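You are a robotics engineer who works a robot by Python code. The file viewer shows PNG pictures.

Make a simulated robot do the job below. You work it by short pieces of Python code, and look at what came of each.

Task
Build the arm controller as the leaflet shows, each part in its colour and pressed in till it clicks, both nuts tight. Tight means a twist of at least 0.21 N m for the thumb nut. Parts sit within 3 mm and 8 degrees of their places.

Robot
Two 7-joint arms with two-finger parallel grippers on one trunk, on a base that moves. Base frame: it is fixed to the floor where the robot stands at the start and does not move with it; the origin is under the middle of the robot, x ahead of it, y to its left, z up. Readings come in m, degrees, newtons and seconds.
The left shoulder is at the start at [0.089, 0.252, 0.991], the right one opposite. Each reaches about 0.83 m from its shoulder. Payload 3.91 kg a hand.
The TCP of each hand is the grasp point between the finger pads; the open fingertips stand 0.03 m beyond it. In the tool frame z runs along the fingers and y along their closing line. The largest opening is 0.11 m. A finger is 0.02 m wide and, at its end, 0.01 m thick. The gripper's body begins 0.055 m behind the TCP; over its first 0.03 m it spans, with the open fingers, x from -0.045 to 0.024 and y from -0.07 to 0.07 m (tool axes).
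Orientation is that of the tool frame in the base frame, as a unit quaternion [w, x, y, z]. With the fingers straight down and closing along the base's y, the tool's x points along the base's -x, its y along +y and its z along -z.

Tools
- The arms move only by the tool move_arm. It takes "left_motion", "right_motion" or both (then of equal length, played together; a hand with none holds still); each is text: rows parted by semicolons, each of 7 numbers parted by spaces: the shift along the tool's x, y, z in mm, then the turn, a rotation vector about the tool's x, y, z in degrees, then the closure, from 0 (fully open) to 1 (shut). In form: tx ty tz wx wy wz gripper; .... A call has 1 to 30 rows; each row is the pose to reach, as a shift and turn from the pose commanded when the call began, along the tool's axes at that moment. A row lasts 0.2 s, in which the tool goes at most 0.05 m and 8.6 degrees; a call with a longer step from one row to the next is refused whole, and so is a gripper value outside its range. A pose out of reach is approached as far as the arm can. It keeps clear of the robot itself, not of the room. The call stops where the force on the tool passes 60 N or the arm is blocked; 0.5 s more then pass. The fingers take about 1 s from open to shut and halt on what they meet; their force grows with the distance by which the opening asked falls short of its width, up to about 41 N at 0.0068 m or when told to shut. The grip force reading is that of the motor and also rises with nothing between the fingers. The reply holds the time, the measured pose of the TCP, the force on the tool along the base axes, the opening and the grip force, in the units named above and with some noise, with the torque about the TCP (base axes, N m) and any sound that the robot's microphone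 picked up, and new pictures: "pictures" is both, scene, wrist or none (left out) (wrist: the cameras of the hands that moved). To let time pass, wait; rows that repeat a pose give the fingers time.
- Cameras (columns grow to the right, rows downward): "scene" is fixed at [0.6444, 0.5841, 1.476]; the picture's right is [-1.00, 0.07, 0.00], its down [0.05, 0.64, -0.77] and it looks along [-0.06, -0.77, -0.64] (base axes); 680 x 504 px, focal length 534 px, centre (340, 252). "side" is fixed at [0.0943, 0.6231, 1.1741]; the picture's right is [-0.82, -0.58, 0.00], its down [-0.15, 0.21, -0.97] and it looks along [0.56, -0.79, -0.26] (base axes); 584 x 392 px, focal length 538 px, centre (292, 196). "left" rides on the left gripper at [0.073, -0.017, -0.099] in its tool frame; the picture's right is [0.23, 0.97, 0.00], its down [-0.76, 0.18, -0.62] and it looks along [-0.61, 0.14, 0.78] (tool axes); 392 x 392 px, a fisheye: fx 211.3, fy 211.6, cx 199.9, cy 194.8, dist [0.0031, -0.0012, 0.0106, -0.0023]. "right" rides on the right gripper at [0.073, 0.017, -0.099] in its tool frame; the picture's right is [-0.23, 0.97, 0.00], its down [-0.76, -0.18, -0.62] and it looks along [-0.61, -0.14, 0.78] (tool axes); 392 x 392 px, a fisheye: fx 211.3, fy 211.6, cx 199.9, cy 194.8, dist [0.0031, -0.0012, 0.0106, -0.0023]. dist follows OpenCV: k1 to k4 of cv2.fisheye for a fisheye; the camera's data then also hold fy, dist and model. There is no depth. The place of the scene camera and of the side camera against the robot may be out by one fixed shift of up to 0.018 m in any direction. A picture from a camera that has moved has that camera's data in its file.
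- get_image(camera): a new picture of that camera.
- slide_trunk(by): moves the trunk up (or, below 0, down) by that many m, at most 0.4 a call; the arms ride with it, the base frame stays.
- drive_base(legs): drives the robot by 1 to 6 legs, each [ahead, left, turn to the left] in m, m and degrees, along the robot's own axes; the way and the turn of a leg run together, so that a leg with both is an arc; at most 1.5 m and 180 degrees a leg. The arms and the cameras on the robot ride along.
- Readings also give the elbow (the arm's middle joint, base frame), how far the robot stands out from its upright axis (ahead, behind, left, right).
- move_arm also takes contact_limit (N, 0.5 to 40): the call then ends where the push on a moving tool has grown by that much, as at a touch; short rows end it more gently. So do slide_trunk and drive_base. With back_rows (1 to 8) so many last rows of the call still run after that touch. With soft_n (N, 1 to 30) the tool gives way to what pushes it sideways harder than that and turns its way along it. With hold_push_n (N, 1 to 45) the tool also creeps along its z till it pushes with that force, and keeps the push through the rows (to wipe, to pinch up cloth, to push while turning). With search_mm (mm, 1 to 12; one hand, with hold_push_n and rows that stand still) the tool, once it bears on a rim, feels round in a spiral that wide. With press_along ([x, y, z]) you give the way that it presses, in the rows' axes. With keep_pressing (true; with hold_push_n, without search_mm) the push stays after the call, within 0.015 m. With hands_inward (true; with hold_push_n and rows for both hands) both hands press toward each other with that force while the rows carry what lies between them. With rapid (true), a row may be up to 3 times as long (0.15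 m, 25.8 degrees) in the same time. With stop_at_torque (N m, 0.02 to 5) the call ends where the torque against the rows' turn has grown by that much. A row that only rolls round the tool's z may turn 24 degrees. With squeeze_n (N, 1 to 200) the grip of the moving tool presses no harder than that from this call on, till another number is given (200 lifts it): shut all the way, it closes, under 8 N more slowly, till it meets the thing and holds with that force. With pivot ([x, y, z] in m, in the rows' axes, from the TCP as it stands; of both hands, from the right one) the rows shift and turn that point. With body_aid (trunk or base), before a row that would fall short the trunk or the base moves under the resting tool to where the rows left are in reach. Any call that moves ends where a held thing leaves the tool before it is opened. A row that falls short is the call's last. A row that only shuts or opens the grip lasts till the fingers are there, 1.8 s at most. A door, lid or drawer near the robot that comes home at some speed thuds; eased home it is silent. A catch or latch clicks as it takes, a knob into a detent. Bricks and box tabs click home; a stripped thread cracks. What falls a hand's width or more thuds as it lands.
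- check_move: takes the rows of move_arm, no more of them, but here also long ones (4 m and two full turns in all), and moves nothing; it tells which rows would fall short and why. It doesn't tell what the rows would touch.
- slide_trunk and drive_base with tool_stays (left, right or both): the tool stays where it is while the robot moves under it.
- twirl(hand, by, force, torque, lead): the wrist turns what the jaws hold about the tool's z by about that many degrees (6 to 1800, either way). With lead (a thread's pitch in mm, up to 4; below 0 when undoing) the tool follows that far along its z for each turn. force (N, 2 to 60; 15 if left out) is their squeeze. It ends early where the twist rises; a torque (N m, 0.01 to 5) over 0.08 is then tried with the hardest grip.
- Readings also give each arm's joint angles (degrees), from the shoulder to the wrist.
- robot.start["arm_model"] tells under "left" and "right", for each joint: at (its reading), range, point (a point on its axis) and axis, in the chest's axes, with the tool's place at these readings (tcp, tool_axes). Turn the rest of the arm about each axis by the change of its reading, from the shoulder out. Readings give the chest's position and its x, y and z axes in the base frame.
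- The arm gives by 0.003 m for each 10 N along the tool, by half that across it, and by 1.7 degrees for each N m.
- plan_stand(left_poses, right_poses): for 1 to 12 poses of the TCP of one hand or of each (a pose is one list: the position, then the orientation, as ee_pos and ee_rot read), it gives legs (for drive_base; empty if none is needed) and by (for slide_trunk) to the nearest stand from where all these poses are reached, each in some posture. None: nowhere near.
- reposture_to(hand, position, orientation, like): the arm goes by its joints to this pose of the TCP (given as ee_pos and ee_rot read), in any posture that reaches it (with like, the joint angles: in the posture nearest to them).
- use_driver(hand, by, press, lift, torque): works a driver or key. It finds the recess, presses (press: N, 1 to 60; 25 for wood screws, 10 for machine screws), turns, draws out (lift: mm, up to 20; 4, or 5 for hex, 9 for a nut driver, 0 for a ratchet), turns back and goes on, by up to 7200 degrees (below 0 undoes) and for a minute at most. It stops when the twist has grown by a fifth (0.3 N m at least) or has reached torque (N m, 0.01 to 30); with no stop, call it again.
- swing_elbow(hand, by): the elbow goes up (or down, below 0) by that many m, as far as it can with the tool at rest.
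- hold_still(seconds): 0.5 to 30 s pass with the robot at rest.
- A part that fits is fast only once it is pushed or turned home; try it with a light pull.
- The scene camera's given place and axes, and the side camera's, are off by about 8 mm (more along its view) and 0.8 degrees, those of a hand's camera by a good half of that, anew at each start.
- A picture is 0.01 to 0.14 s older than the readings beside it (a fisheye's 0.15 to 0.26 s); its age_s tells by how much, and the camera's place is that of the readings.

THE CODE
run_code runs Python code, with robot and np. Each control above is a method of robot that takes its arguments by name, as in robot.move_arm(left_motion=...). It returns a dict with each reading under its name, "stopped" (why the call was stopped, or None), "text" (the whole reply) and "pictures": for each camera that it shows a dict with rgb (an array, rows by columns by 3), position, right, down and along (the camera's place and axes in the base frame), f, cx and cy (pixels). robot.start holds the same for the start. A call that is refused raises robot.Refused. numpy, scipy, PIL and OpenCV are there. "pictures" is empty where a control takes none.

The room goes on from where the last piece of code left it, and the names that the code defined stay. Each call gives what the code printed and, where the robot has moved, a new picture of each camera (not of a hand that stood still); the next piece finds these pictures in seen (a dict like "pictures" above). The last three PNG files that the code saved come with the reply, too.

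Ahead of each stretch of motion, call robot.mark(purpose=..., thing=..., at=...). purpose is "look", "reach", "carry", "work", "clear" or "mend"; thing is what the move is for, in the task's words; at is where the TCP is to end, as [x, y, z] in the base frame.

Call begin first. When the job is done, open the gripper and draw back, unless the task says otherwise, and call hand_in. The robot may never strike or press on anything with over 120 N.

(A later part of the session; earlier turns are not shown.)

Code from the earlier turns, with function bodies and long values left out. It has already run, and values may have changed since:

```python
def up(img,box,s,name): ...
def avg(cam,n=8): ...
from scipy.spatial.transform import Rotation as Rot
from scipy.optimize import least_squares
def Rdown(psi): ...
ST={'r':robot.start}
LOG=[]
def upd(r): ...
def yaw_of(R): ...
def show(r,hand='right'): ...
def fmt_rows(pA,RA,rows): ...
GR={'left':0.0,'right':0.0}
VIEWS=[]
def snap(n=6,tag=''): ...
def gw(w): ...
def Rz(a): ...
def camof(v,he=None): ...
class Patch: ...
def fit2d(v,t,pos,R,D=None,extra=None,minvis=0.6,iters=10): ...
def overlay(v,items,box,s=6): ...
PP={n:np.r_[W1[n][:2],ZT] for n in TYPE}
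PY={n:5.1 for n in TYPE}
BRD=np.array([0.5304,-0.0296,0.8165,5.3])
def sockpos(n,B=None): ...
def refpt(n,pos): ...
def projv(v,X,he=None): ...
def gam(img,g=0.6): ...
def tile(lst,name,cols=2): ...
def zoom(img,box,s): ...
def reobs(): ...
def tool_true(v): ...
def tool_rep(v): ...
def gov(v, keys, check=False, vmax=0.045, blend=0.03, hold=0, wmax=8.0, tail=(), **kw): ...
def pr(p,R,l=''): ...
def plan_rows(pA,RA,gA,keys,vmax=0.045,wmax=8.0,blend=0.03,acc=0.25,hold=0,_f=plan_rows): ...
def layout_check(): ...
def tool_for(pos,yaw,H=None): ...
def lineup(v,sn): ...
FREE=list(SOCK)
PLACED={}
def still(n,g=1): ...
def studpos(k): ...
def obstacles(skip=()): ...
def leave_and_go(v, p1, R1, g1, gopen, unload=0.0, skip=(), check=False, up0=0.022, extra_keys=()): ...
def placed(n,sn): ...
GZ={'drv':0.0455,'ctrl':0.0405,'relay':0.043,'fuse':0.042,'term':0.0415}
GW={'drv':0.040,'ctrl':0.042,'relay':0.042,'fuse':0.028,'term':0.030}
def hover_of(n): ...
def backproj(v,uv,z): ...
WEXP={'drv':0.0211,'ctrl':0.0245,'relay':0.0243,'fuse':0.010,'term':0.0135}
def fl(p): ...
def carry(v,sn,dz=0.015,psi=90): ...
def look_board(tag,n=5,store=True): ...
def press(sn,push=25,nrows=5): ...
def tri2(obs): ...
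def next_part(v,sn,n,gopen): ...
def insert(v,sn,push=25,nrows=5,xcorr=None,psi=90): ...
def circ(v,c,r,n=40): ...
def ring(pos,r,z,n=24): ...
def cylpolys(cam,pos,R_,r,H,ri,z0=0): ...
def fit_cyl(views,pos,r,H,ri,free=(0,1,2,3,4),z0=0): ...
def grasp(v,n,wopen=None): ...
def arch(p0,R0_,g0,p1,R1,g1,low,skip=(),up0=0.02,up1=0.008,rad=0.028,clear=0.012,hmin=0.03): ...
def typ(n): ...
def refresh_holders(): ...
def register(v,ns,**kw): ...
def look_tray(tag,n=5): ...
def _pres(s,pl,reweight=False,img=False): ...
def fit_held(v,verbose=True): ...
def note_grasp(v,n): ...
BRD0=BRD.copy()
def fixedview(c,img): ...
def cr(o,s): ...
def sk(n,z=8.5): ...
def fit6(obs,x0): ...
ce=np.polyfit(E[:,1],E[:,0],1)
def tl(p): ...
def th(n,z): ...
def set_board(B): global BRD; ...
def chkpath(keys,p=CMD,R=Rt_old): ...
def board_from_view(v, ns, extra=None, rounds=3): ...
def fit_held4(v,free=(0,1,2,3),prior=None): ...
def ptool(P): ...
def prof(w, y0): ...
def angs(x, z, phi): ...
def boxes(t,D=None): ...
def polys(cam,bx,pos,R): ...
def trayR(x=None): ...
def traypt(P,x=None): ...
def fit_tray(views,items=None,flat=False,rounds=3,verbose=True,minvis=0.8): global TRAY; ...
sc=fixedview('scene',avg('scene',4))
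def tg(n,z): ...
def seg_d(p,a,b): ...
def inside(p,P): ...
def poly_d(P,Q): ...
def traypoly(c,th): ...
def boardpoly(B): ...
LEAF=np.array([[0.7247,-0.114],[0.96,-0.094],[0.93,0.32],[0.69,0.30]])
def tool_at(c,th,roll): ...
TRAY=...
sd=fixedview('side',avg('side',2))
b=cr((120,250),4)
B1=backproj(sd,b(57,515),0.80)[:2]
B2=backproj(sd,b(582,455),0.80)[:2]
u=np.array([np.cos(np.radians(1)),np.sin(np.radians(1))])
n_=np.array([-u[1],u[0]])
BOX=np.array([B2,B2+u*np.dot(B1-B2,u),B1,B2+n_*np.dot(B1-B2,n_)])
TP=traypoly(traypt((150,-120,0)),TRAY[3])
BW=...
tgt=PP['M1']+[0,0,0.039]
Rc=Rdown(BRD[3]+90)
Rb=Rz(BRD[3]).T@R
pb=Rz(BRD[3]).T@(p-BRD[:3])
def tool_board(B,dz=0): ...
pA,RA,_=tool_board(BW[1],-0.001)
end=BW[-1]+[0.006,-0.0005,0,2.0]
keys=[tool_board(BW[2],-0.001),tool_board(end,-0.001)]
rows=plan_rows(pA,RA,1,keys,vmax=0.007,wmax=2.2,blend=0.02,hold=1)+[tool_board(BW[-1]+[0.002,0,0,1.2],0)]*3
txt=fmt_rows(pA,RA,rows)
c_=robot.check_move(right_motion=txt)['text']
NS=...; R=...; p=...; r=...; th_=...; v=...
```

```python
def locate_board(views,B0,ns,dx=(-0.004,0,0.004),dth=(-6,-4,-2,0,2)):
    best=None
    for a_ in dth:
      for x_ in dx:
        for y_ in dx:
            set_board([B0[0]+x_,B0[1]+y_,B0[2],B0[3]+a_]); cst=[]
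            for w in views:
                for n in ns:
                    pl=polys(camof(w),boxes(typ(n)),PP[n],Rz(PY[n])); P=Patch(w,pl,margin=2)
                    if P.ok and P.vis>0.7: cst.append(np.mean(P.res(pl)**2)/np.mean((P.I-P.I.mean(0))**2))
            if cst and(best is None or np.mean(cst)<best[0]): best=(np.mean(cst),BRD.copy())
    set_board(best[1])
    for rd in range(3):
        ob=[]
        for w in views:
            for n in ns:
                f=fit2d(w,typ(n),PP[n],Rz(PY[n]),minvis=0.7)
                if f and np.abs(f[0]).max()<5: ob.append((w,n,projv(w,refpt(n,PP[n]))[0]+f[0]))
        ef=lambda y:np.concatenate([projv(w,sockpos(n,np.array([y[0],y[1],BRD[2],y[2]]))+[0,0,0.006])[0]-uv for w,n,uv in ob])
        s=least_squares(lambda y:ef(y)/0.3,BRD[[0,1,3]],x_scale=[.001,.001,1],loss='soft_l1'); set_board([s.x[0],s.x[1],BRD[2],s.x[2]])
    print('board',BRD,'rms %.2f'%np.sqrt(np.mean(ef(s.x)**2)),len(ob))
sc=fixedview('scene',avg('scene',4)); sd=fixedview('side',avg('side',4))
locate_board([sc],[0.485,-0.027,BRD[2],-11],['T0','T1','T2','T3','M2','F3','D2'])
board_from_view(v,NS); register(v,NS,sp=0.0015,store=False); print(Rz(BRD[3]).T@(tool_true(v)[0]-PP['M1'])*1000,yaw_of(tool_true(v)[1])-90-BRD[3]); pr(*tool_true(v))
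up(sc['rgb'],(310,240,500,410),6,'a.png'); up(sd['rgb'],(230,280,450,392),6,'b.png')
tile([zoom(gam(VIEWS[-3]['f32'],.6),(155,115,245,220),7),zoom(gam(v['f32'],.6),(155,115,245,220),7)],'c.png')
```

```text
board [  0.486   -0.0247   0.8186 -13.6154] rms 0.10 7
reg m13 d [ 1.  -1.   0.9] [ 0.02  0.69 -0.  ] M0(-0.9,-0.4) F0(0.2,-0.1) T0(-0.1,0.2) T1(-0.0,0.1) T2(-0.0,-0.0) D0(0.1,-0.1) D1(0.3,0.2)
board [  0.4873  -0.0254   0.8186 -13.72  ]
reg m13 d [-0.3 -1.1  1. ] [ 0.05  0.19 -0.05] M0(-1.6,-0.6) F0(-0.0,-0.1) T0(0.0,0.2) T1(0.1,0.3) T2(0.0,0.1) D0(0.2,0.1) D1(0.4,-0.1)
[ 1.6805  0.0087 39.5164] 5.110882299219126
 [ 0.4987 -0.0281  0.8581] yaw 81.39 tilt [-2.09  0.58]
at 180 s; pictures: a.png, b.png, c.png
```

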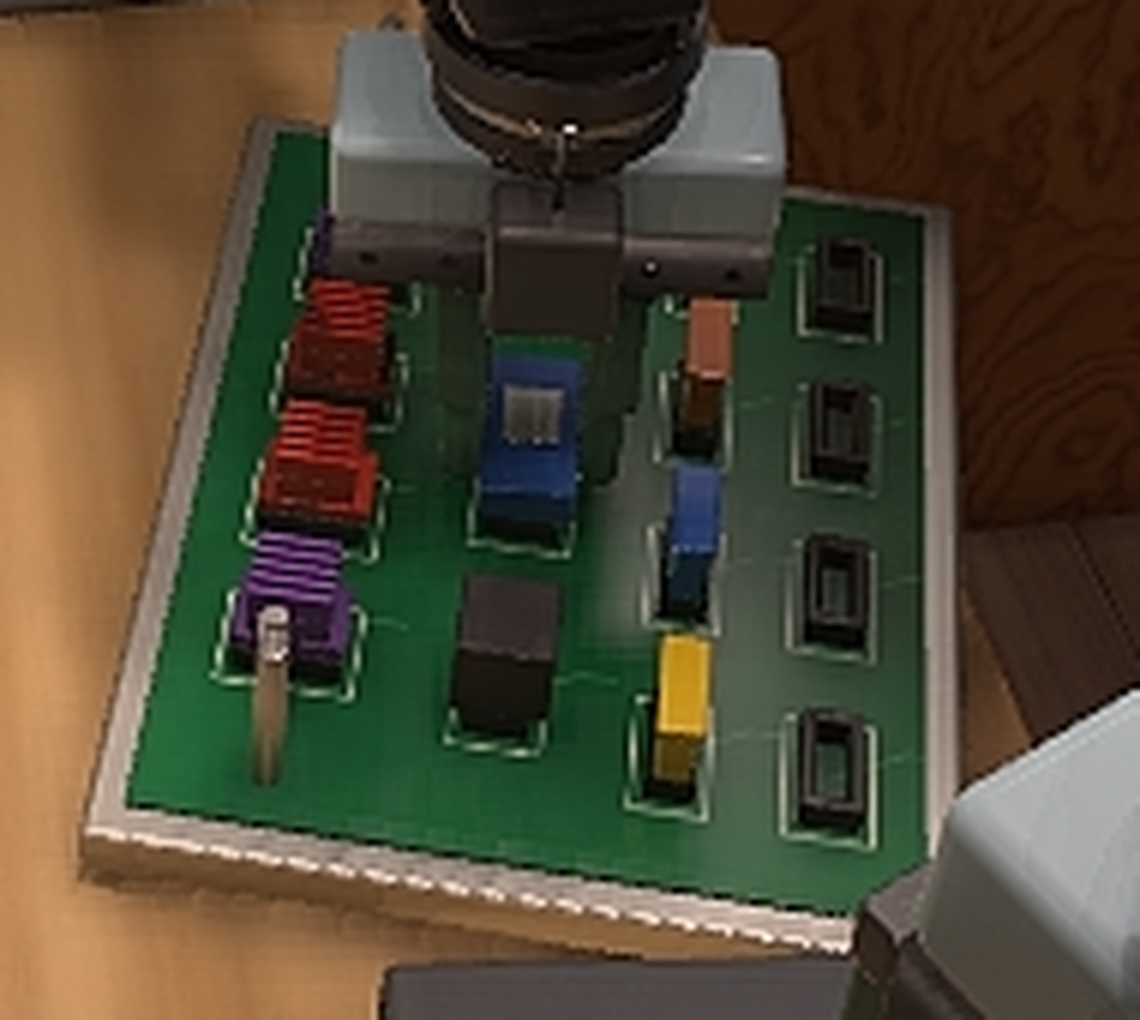

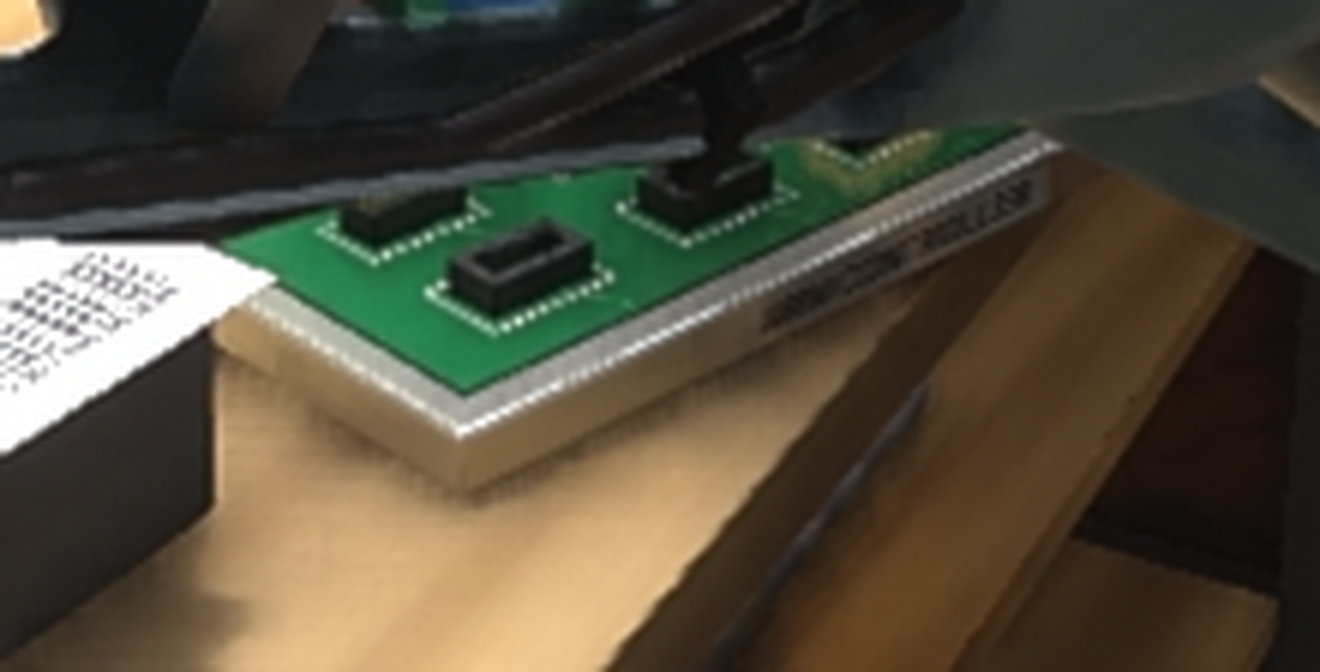

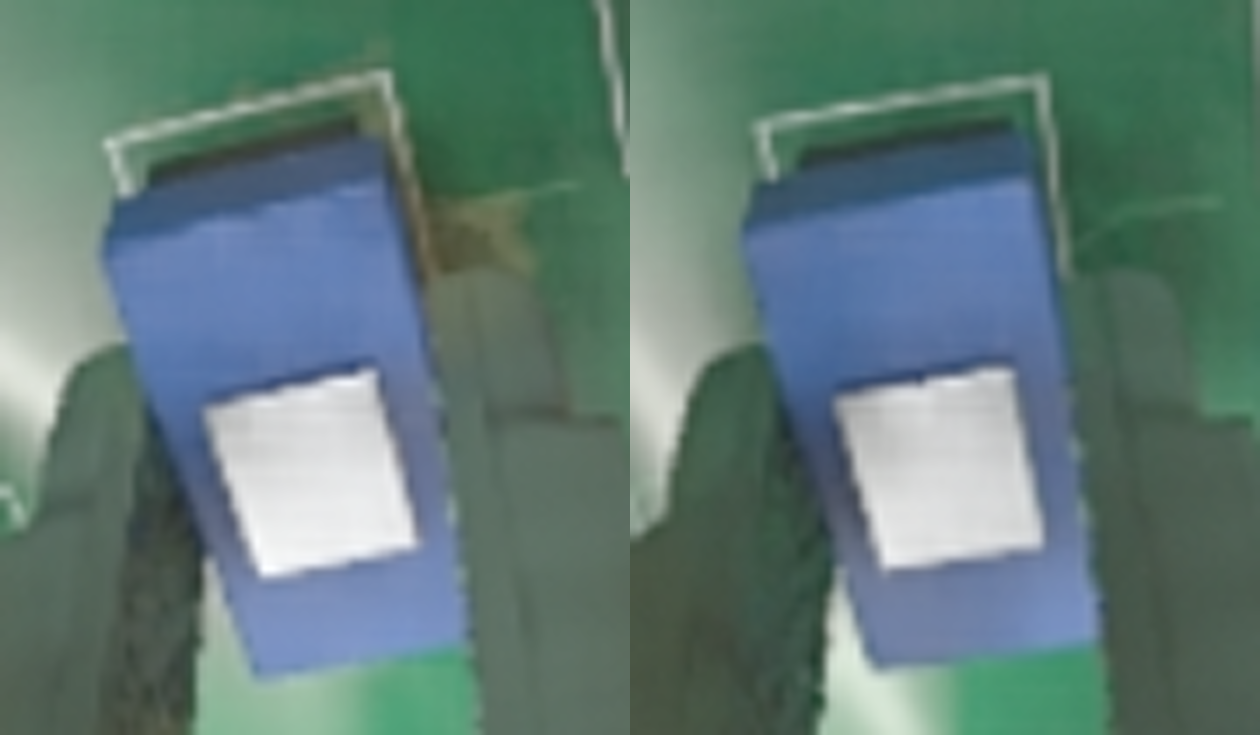

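```python
p,R=tool_true(v)
rows=[(p+[x,-0.2*x,z],R,1) for x,z in[(0,0.002),(0.001,0.0035),(0.004,0.0035),(0.008,0.0035),(0.012,0.0035),(0.016,0.0035),(0.016,0.0035),(0.016,0.0035),(0.016,0.0035)]]
r=upd(robot.move_arm(right_motion=fmt_rows(p,R,rows),contact_limit=18,pictures='none')); LOG.append(r); show(r); print(r.get('right_mean force'))
sc=fixedview('scene',avg('scene',3)); locate_board([sc],BRD+[0.004,0,0,0],['T0','T1','T2','T3','M2','F3','D2'],dth=(-2,0,2))
v=snap(4,'m14'); board_from_view(v,NS); register(v,NS,sp=0.0015,store=False); print(Rz(BRD[3]).T@(tool_true(v)[0]-PP['M1'])*1000,yaw_of(tool_true(v)[1])-90-BRD[3]); pr(*tool_true(v))
```

```text
t 182.1 stop stopped in row 6 (right hand): the force on the tool changed by as much as was asked; the commanded pose now lies on the row's line, as far along as the tool got p [ 0.4958 -0.0277  0.8577] yaw 80.83 tilt [-3.2   0.58] F [-2.2, -0.4, 1.8] M [-0.01, 0.07, -0.43] w 0.0252 gf 41.0
   q [109.9, 25.0, -85.4, 118.2, 84.5, -93.7, 16.0] elb [0.51, -0.3391, 1.028] chest [0.1601, 0.0039, 1.0953]
   >> right joints allow a turn about the tool's z of: [160.0, -180.0]
   >> stops so far: 1
   >> stopped in row 6 (right hand): the force on the tool changed by as much as was asked; the commanded pose now lies on the row's line, as far along as the tool got
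None
board [  0.4862  -0.0249   0.8186 -13.756 ] rms 0.10 7
reg m14 d [ 0.8 -1.3 -0.7] [0.12 0.59 0.  ] M0(-0.5,-0.3) F0(0.2,-0.1) T0(-0.1,0.1) T1(-0.0,0.2) T2(0.0,-0.0) D0(0.1,-0.1) D1(0.3,0.2)
board [  0.4863  -0.0249   0.8186 -13.8697]
reg m14 d [-0.2 -1.1 -0.5] [ 0.06  0.19 -0.03] M0(-1.1,-0.1) F0(0.0,-0.1) T0(-0.0,0.1) T1(0.1,0.2) T2(0.1,0.1) D0(0.1,-0.0) D1(0.3,-0.2)
[ 2.4587  0.1529 39.5165] 4.5223945626981905
 [ 0.4984 -0.0278  0.8581] yaw 80.65 tilt [-3.4   0.62]
at 182 s; pictures: scene, side
```

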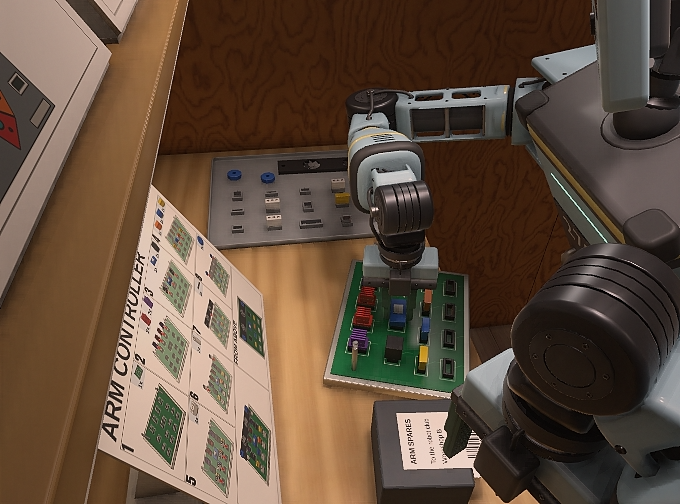

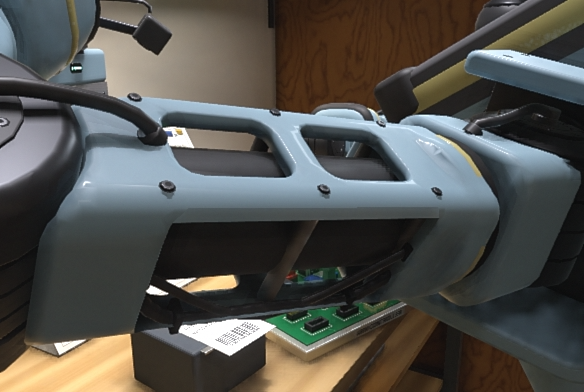

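```python
p,R=tool_true(v); Ru=Rdown(BRD[3]+90); pu=PP['M1']+[0,0,0.0392]; g0=gw(0.034); g1=gw(0.022)
ph=PP['F0']+[0,0,0.060]
keys=[(pu+[0,0,0.045],Ru,g0),(ph+[0,0,0.025],Ru,g1),(ph,Ru,g1)]
rows=[(pu,Ru,1),(pu,Ru,g0),(pu,Ru,g0)]+plan_rows(pu,Ru,g0,keys,vmax=0.025,blend=0.012,hold=2)
txt=fmt_rows(p,R,rows); c_=robot.check_move(right_motion=txt+';'+fmt_rows(p,R,[(ph-[0,0,0.027],Ru,g1)]))['text']; print(len(rows),c_)
if 'every' in c_:
    robot.mark(purpose='mend',thing='the board, by its empty fuse socket',at=fl(ph-[0,0,0.027]))
    r=upd(robot.move_arm(right_motion=txt,pictures='none')); GR['right']=g1; LOG.append(r); show(r)
    v=snap(5,'m15'); NS2=['F0','T0','T1','T2','M0','D0','F1']; board_from_view(v,['F0','T0','T1','T2','D0']); register(v,['F0','T0','T1','T2','D0'],sp=0.0015,store=False); print(Rz(BRD[3]).T@(tool_true(v)[0]-PP['F0'])*1000); pr(*tool_true(v))
    up(gam(v['f32'],0.7),(40,30,392,270),4,'a.png')
```

```text
15 every row is in reach
t 185.4 stop None p [ 0.4291 -0.1061  0.8771] yaw 76.93 tilt [ 0.32 -0.04] F [0.4, 0.2, 0.4] M [0.01, 0.02, -0.01] w 0.0219 gf 0.1
   q [110.9, 37.8, -83.8, 140.8, 84.5, -96.2, 29.3] elb [0.4878, -0.4077, 1.0343] chest [0.162, 0.0027, 1.0934]
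   >> right joints allow a turn about the tool's z of: [140.0, -200.0]
   >> stops so far: 1
reg m15 d [ 0.1 -1.1  0.7] [ 0.03  0.26 -0.  ] F0(-0.0,-0.1) T0(0.0,0.0) D0(0.0,0.0)
board [  0.4854  -0.0247   0.8186 -13.7035]
reg m15 d [-0.5 -0.8  0.3] [-0.01  0.04 -0.04] F0(-0.1,-0.0) T0(0.1,0.1) D0(-0.0,-0.1)
[ 0.9865 -0.3758 58.1526]
 [ 0.4309 -0.1044  0.8767] yaw 77.05 tilt [0.45 0.02]
at 185 s; pictures: scene, right, side, a.png
```

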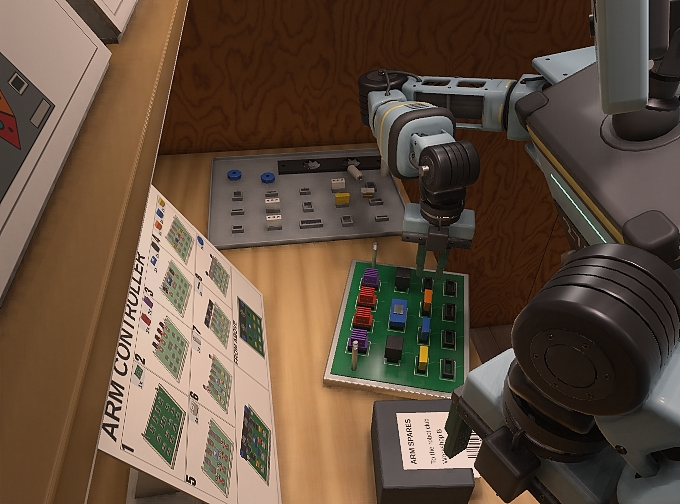

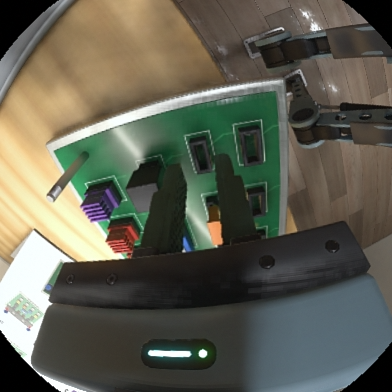

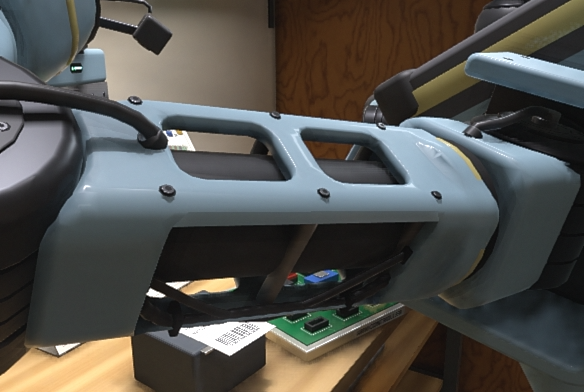

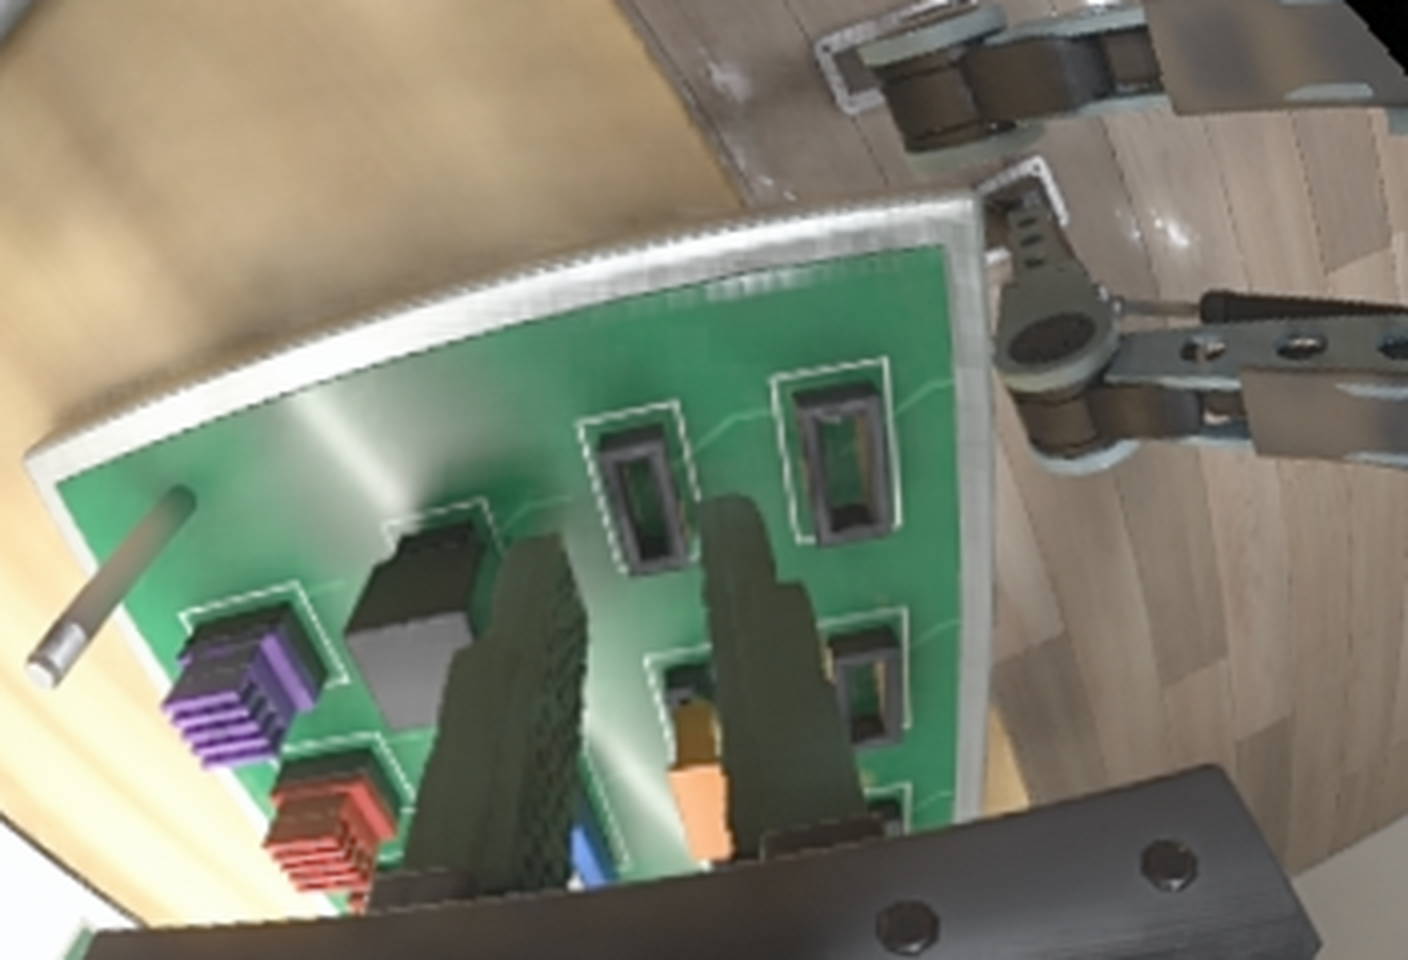

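```python
p,R=tool_true(v); tgt=PP['F0']+[0,0,0.0335]; Ru=Rdown(BRD[3]+90)
r=gov(v,[(np.r_[tgt[:2],p[2]-0.004],Ru,g1),(tgt,Ru,g1)],vmax=0.012,blend=0.002,hold=1,tail=(1,)); show(r)
v=snap(4,'m16'); register(v,['T0','T1','D0'],sp=0.0015,store=False); p,R=tool_true(v); print(Rz(BRD[3]).T@(p-PP['F0'])*1000)
if 0.011<r['right_width']<0.0135:
    Rb=Rz(BRD[3]).T@R; pb=Rz(BRD[3]).T@(p-BRD[:3]); HINGE=np.array([0,0.125,-0.018])
    def tool_board(B,lift=0,sag=0):
        Q=Rot.from_rotvec([-lift/0.215,0,0]).as_matrix()
        return np.array(B[:3])+Rz(B[3])@(HINGE+Q@(pb-HINGE))+[0,0,sag],Rz(B[3])@Q@Rb,1
    Bs=BRD.copy()
    rows=[tool_board(Bs,l,s_) for l,s_ in[(0,0.0015),(0.0005,0.003),(0.002,0.004),(0.0035,0.004),(0.004,0.004)]]; rows+=[rows[-1]]*3
    r=upd(robot.move_arm(right_motion=fmt_rows(p,R,rows),contact_limit=22,pictures='none')); show(r); print(r.get('right_mean force'))
    w=snap(3,'m17'); print('rose',(tool_rep(w)[0]-tool_rep(v)[0])*1000)
```

```text
t 187.2 stop None p [ 0.4294 -0.1049  0.8528] yaw 76.03 tilt [-0.32  0.04] F [-1.6, 0.6, 1.4] M [0.04, -0.01, 0.05] w 0.0128 gf 41.8
   q [107.8, 38.2, -86.3, 140.0, 80.1, -94.9, 29.1] elb [0.4791, -0.4073, 1.0174] chest [0.1617, 0.0028, 1.0934]
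   >> right joints allow a turn about the tool's z of: [140.0, -200.0]
   >> stops so far: 1
reg m16 d [-1.9  0.  -0.2] [-0.01  0.03  0.05] T0(-0.1,0.1) T1(0.2,-0.1) D0(-0.0,-0.0)
[ 0.1109 -0.1861 33.6993]
t 189.0 stop None p [ 0.4299 -0.1037  0.858 ] yaw 76.35 tilt [-0.57 -1.32] F [-2.0, -0.3, -10.6] M [-0.28, 0.01, -0.04] w 0.0125 gf 40.8
   q [108.7, 37.0, -86.0, 139.4, 81.8, -96.3, 29.4] elb [0.4842, -0.4022, 1.0241] chest [0.1623, 0.0025, 1.0933]
   >> right joints allow a turn about the tool's z of: [140.0, -200.0]
   >> stops so far: 1
[-0.93, -1.27, -10.7]
rose [1.1735 1.2417 4.0401]
at 189 s; pictures: scene, right, side
```

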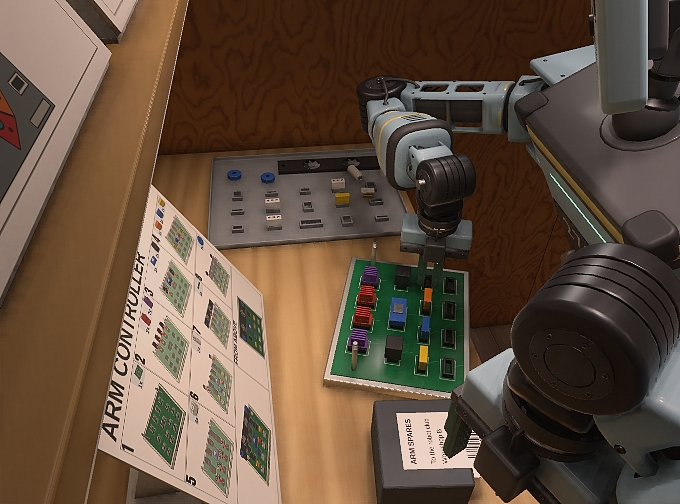

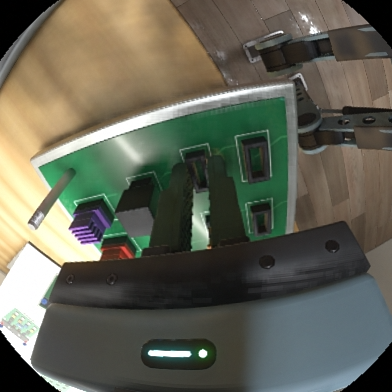

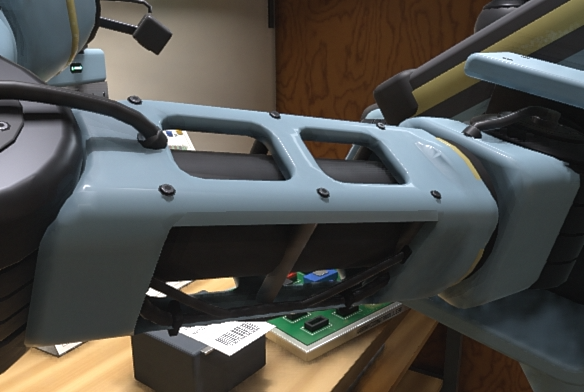

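```python
from PIL import Image
sc=avg('scene',6); v=snap(4,'pre_slide')
Image.fromarray(sc['rgb']).resize((1360,1008),Image.LANCZOS).save('sc.png')
Image.fromarray(v['rgb']).resize((980,980),Image.LANCZOS).save('wr.png')
show(ST['r'])
print(tool_board(Bs,0.004,0.004)[0], yaw_of(tool_board(Bs,0.004,0.004)[1]), HINGE, pb)
```

```text
t 189.0 stop None p [ 0.4299 -0.1037  0.858 ] yaw 76.35 tilt [-0.57 -1.32] F [-2.0, -0.3, -10.6] M [-0.28, 0.01, -0.04] w 0.0125 gf 40.8
   q [108.7, 37.0, -86.0, 139.4, 81.8, -96.3, 29.4] elb [0.4842, -0.4022, 1.0241] chest [0.1623, 0.0025, 1.0933]
   >> right joints allow a turn about the tool's z of: [140.0, -200.0]
   >> stops so far: 1
[ 0.4303 -0.103   0.8603] 76.07895780031345 [ 0.     0.125 -0.018] [-0.0349 -0.0902  0.0337]
at 189 s; pictures: sc.png, wr.png
```

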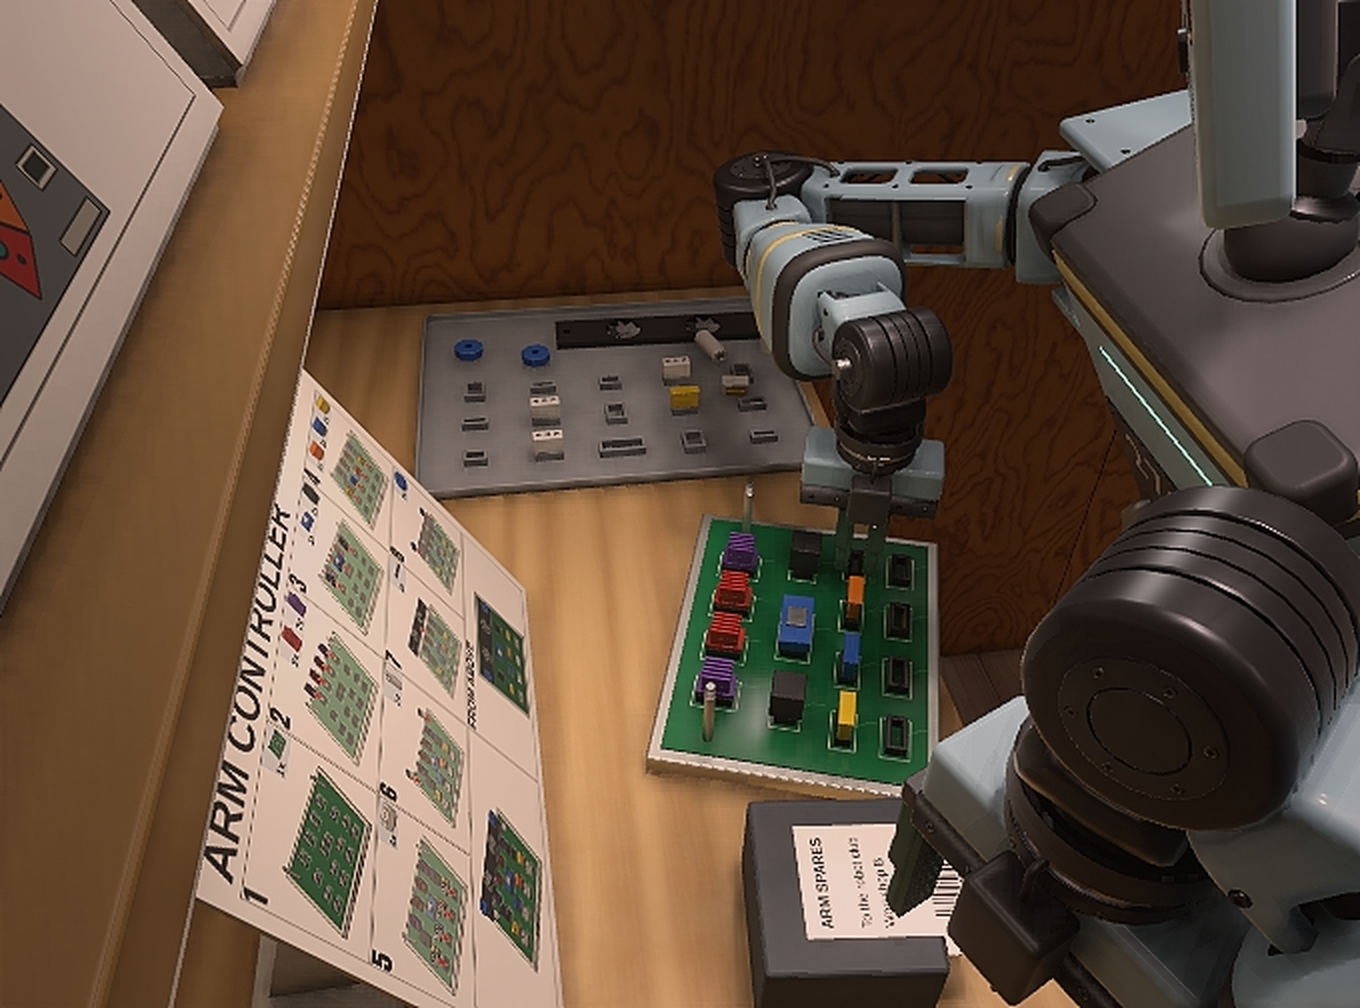

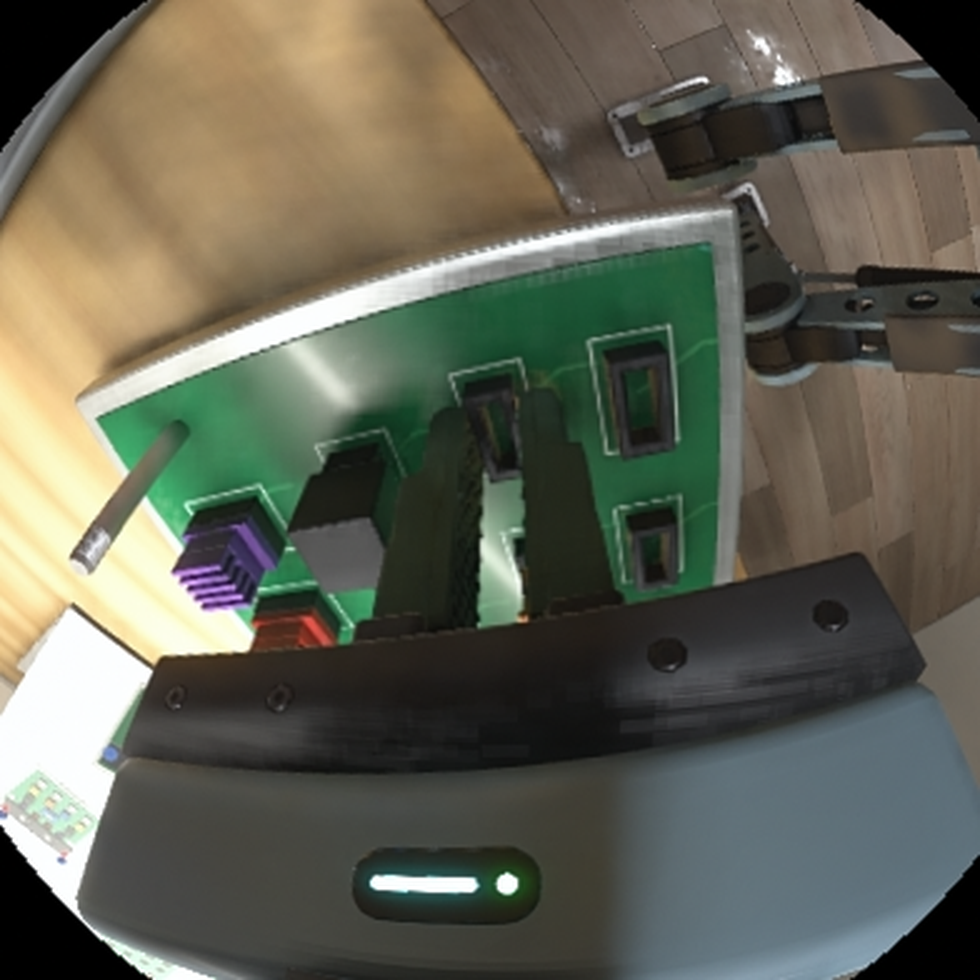

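```python
def Binterp(B0,B1,t):
    th=B1[3]-B0[3]; Rr=Rz(th)[:2,:2]; P=np.linalg.solve(np.eye(2)-Rr,np.array(B1[:2])-Rr@np.array(B0[:2]))
    c=P+Rz(th*t)[:2,:2]@(np.array(B0[:2])-P); return np.array([c[0],c[1],B0[2],B0[3]+th*t])
pc,Rc,_=tool_board(Bs,0.004,0.004)
ts=[0.05,0.13,0.23,0.34,0.45,0.56,0.67,0.78,0.88,0.96,1.02]
rows=[tool_board(Binterp(Bs,BRD0,t),0.004,0.004) for t in ts]
txt=fmt_rows(pc,Rc,rows); print(robot.check_move(right_motion=txt)['text'])
robot.mark(purpose='mend',thing='slide the board back to its place',at=fl(tool_board(BRD0)[0]))
r=upd(robot.move_arm(right_motion=txt,contact_limit=18,pictures='none')); show(r)
print('aim',rows[-1][0],yaw_of(rows[-1][1]))
```

```text
every row is in reach
t 192.6 stop None p [ 0.5045 -0.1282  0.858 ] yaw 95.19 tilt [-0.03 -1.22] F [-0.9, -3.0, -9.0] M [0.06, 0.01, -0.18] w 0.0125 gf 40.7
   q [110.5, 42.6, -85.7, 128.4, 82.4, -93.8, -5.8] elb [0.4727, -0.4304, 1.0413] chest [0.1603, 0.0031, 1.0943]
   >> right joints allow a turn about the tool's z of: [180.0, -160.0]
   >> stops so far: 1
aim [ 0.5031 -0.1261  0.8603] 95.23897790459934
at 193 s; pictures: scene, right, side
```

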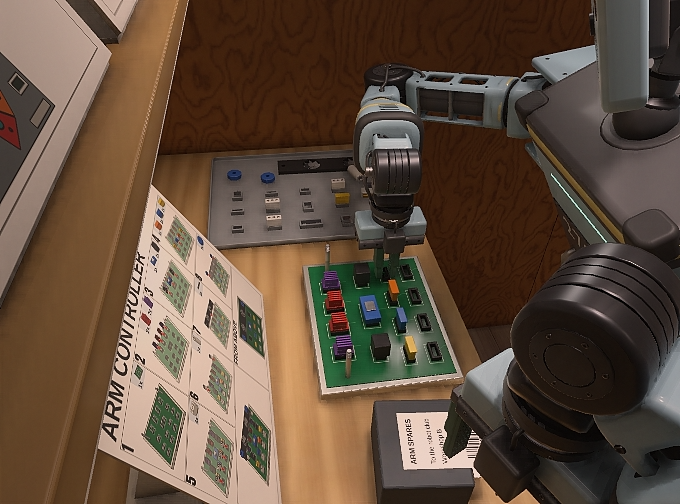

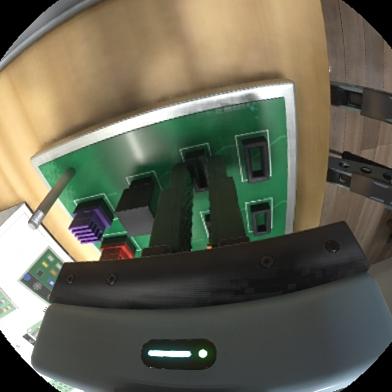

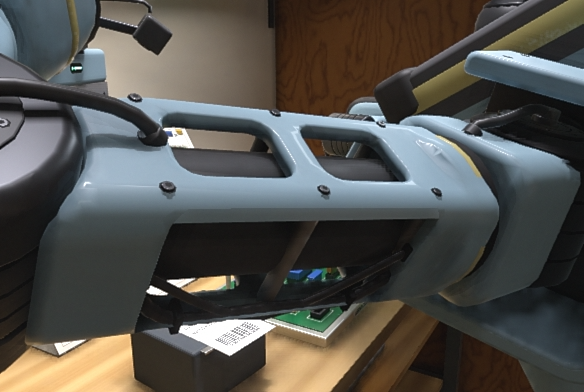

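```python
B1=Binterp(Bs,BRD0,1.02)
pc,Rc,_=tool_board(B1,0.004,0.004)
rows=[tool_board(B1,0.002,0.002),tool_board(B1,0,0),tool_board(B1,0,0)]
rows+=[(rows[-1][0],rows[-1][1],gw(0.024))]*2
robot.mark(purpose='mend',thing='set the board down and let go',at=fl(rows[-1][0]))
r=upd(robot.move_arm(right_motion=fmt_rows(pc,Rc,rows),pictures='none')); show(r); GR['right']=gw(0.024)
set_board(B1)
sc=fixedview('scene',avg('scene',8))
names=[n for n in list(PLACED)+FREE if n not in('F0','F1')]
locate_board([sc],B1,names,dth=(-2,-1,0,1))
print(BRD0, GW, GZ, WEXP, PLACED, FREE)
```

```text
t 193.8 stop None p [ 0.5028 -0.1282  0.8543] yaw 95.59 tilt [ 0.09 -0.24] F [0.6, -0.2, -0.7] M [-0.01, 0.01, 0.0] w 0.0239 gf 0.0
   q [109.6, 43.3, -85.7, 128.8, 81.5, -92.6, -6.6] elb [0.47, -0.4361, 1.0349] chest [0.16, 0.0035, 1.0943]
   >> right joints allow a turn about the tool's z of: [180.0, -160.0]
   >> stops so far: 1
board [ 0.5323 -0.0361  0.8186  4.9316] rms 0.09 13
[ 0.5284 -0.0339  0.8186  5.0808] {'drv': 0.04, 'ctrl': 0.042, 'relay': 0.042, 'fuse': 0.028, 'term': 0.03} {'drv': 0.0455, 'ctrl': 0.038, 'relay': 0.042, 'fuse': 0.042, 'term': 0.0415} {'drv': 0.0211, 'ctrl': 0.0245, 'relay': 0.0243, 'fuse': 0.0106, 'term': 0.0135} {'D2': 'drv', 'D3': 'drv', 'D1': 'drv', 'D0': 'drv', 'M1': 'ctrl', 'M2': 'relay', 'M0': 'relay', 'F3': 'fuse', 'F2': 'fuse', 'F1': 'fuse'} ['T0', 'F0', 'T1', 'T2', 'T3']
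at 194 s; pictures: scene, right, side
```

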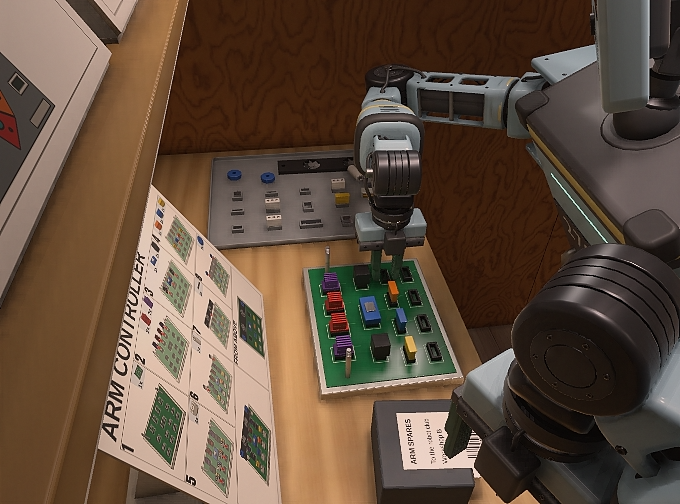

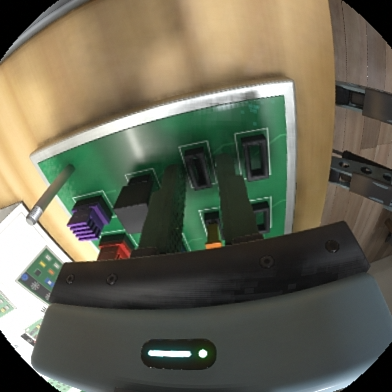

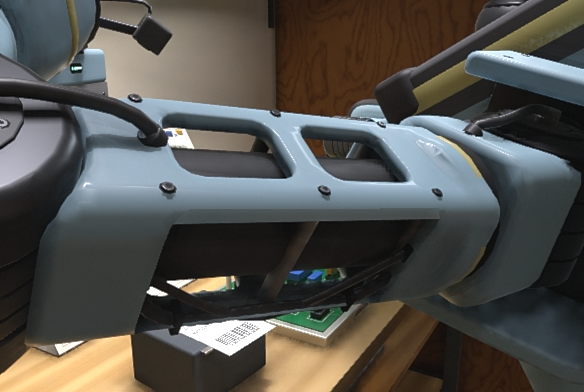

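```python
v=snap(6,'b_restored')
ns=['T0','T1','F0','M0','D0','D1']
board_from_view(v,ns)
v['dpose']=np.zeros(6); register(v,ns,sp=0.0015,sr=0.12,store=False)
pr(*tool_true(v),'true'); print(v['dpose'])
w2=dict(v); w2['rgb']=gam(v['f32'],0.6)
Image.fromarray(overlay(w2,[polys(camof(v),boxes(typ(n)),PP[n],Rz(PY[n])) for n in ns+['F1']],(20,90,300,270),5)).save('a.png')
```

```text
reg b_restored d [-0.1 -1.1 -0.4] [0.04 0.23 0.  ] T0(0.0,0.1) F0(-0.0,-0.2) D0(0.0,0.0)
board [ 0.5321 -0.0361  0.8186  5.0429]
reg b_restored d [-0.5 -0.9 -0.5] [-0.02  0.05 -0.04] T0(0.1,0.1) F0(-0.1,-0.1) D0(0.0,-0.0)
true [ 0.5048 -0.1272  0.8533] yaw 95.65 tilt [-0.07 -0.13]
[-0.0005 -0.0009 -0.0005 -0.0004  0.0008 -0.0007]
at 194 s; pictures: a.png
```

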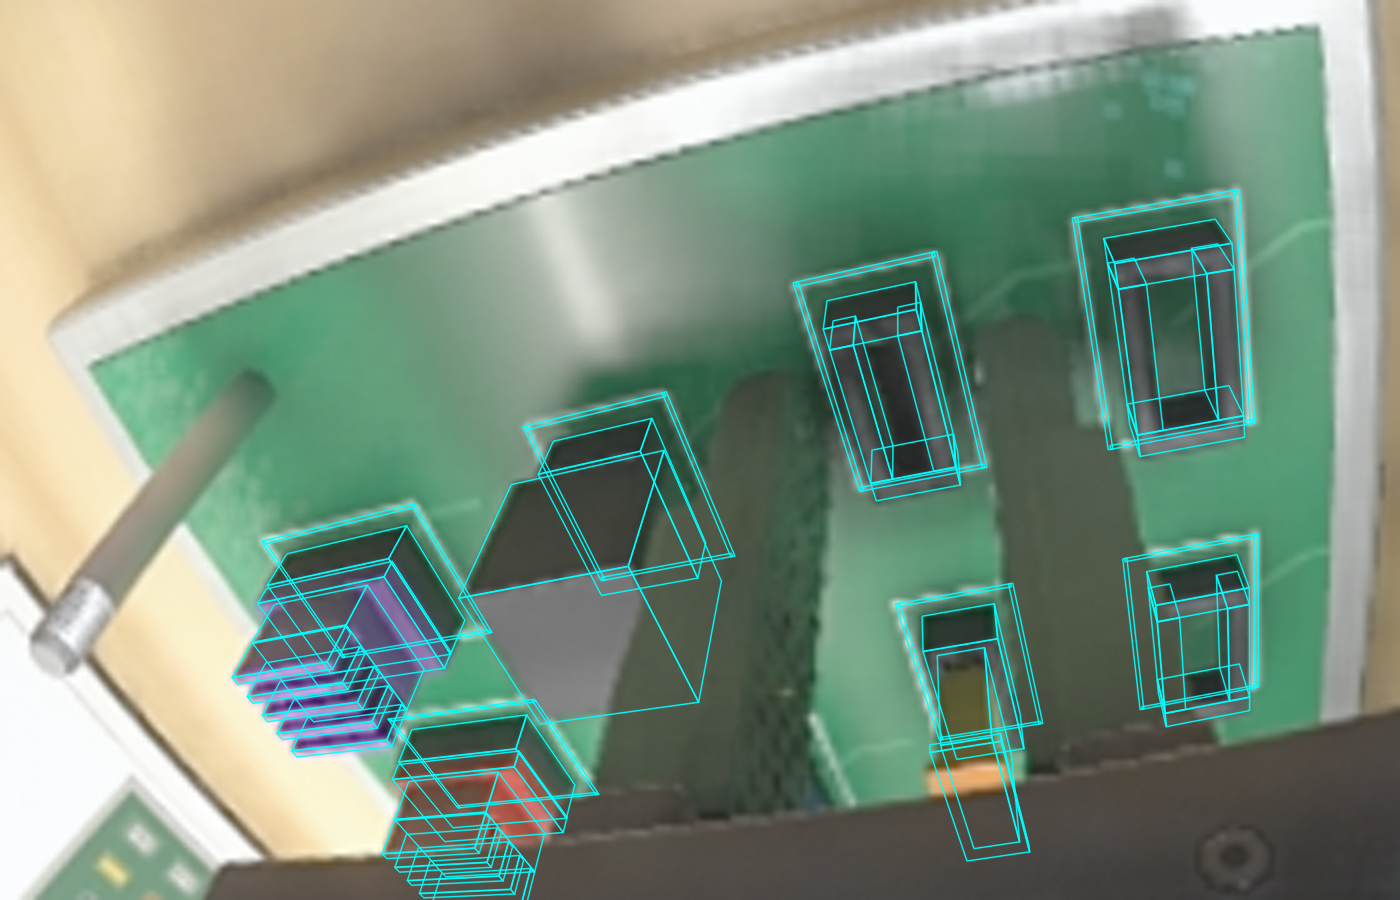

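```python
GZ['fuse']=0.045; GZ['term']=0.045
p,R=tool_true(v); Rt=Rdown(BRD[3]+90); g=gw(0.024)
tgt=PP['F1']+[0,0,0.0045+0.043]
keys=[(np.r_[p[:2]+(tgt[:2]-p[:2])*0.25,tgt[2]-0.002],Rt,g),(tgt,Rt,g)]
robot.mark(purpose='reach',thing='orange fuse',at=fl(tgt))
r=gov(v,keys,vmax=0.025,blend=0.008,hold=2); show(r)
w=look_board('pre_F1'); pr(*tool_true(w),'true'); print('aim',tgt)
w2=dict(w); w2['rgb']=gam(w['f32'],0.6)
Image.fromarray(overlay(w2,[polys(camof(w),boxes('fuse')[1:],PP['F1']+[0,0,0.0045],Rz(PY['F1']))],(140,110,260,230),7)).save('a.png')
```

```text
t 195.5 stop None p [ 0.4977 -0.0694  0.8657] yaw 94.62 tilt [ 0.01 -0.16] F [0.0, 0.5, -0.8] M [-0.01, -0.02, -0.01] w 0.0239 gf 0.0
   q [111.8, 32.2, -85.7, 124.6, 83.4, -94.1, 1.3] elb [0.5024, -0.3779, 1.041] chest [0.1617, 0.0039, 1.093]
   >> right joints allow a turn about the tool's z of: [170.0, -170.0]
   >> stops so far: 1
reg pre_F1 d [-0.6 -1.3 -0. ] [-0.04  0.15  0.03] T0(-0.1,0.1) F0(-0.2,-0.0) T1(0.2,0.2) D2(0.2,-0.1) D1(0.2,-0.1) D0(-0.0,0.0) M0(-0.3,-0.7) F1(0.1,0.1)
true [ 0.5001 -0.0697  0.8658] yaw 94.68 tilt [-0.07 -0.2 ]
aim [ 0.4999 -0.0691  0.8661]
at 196 s; pictures: scene, right, side, a.png
```

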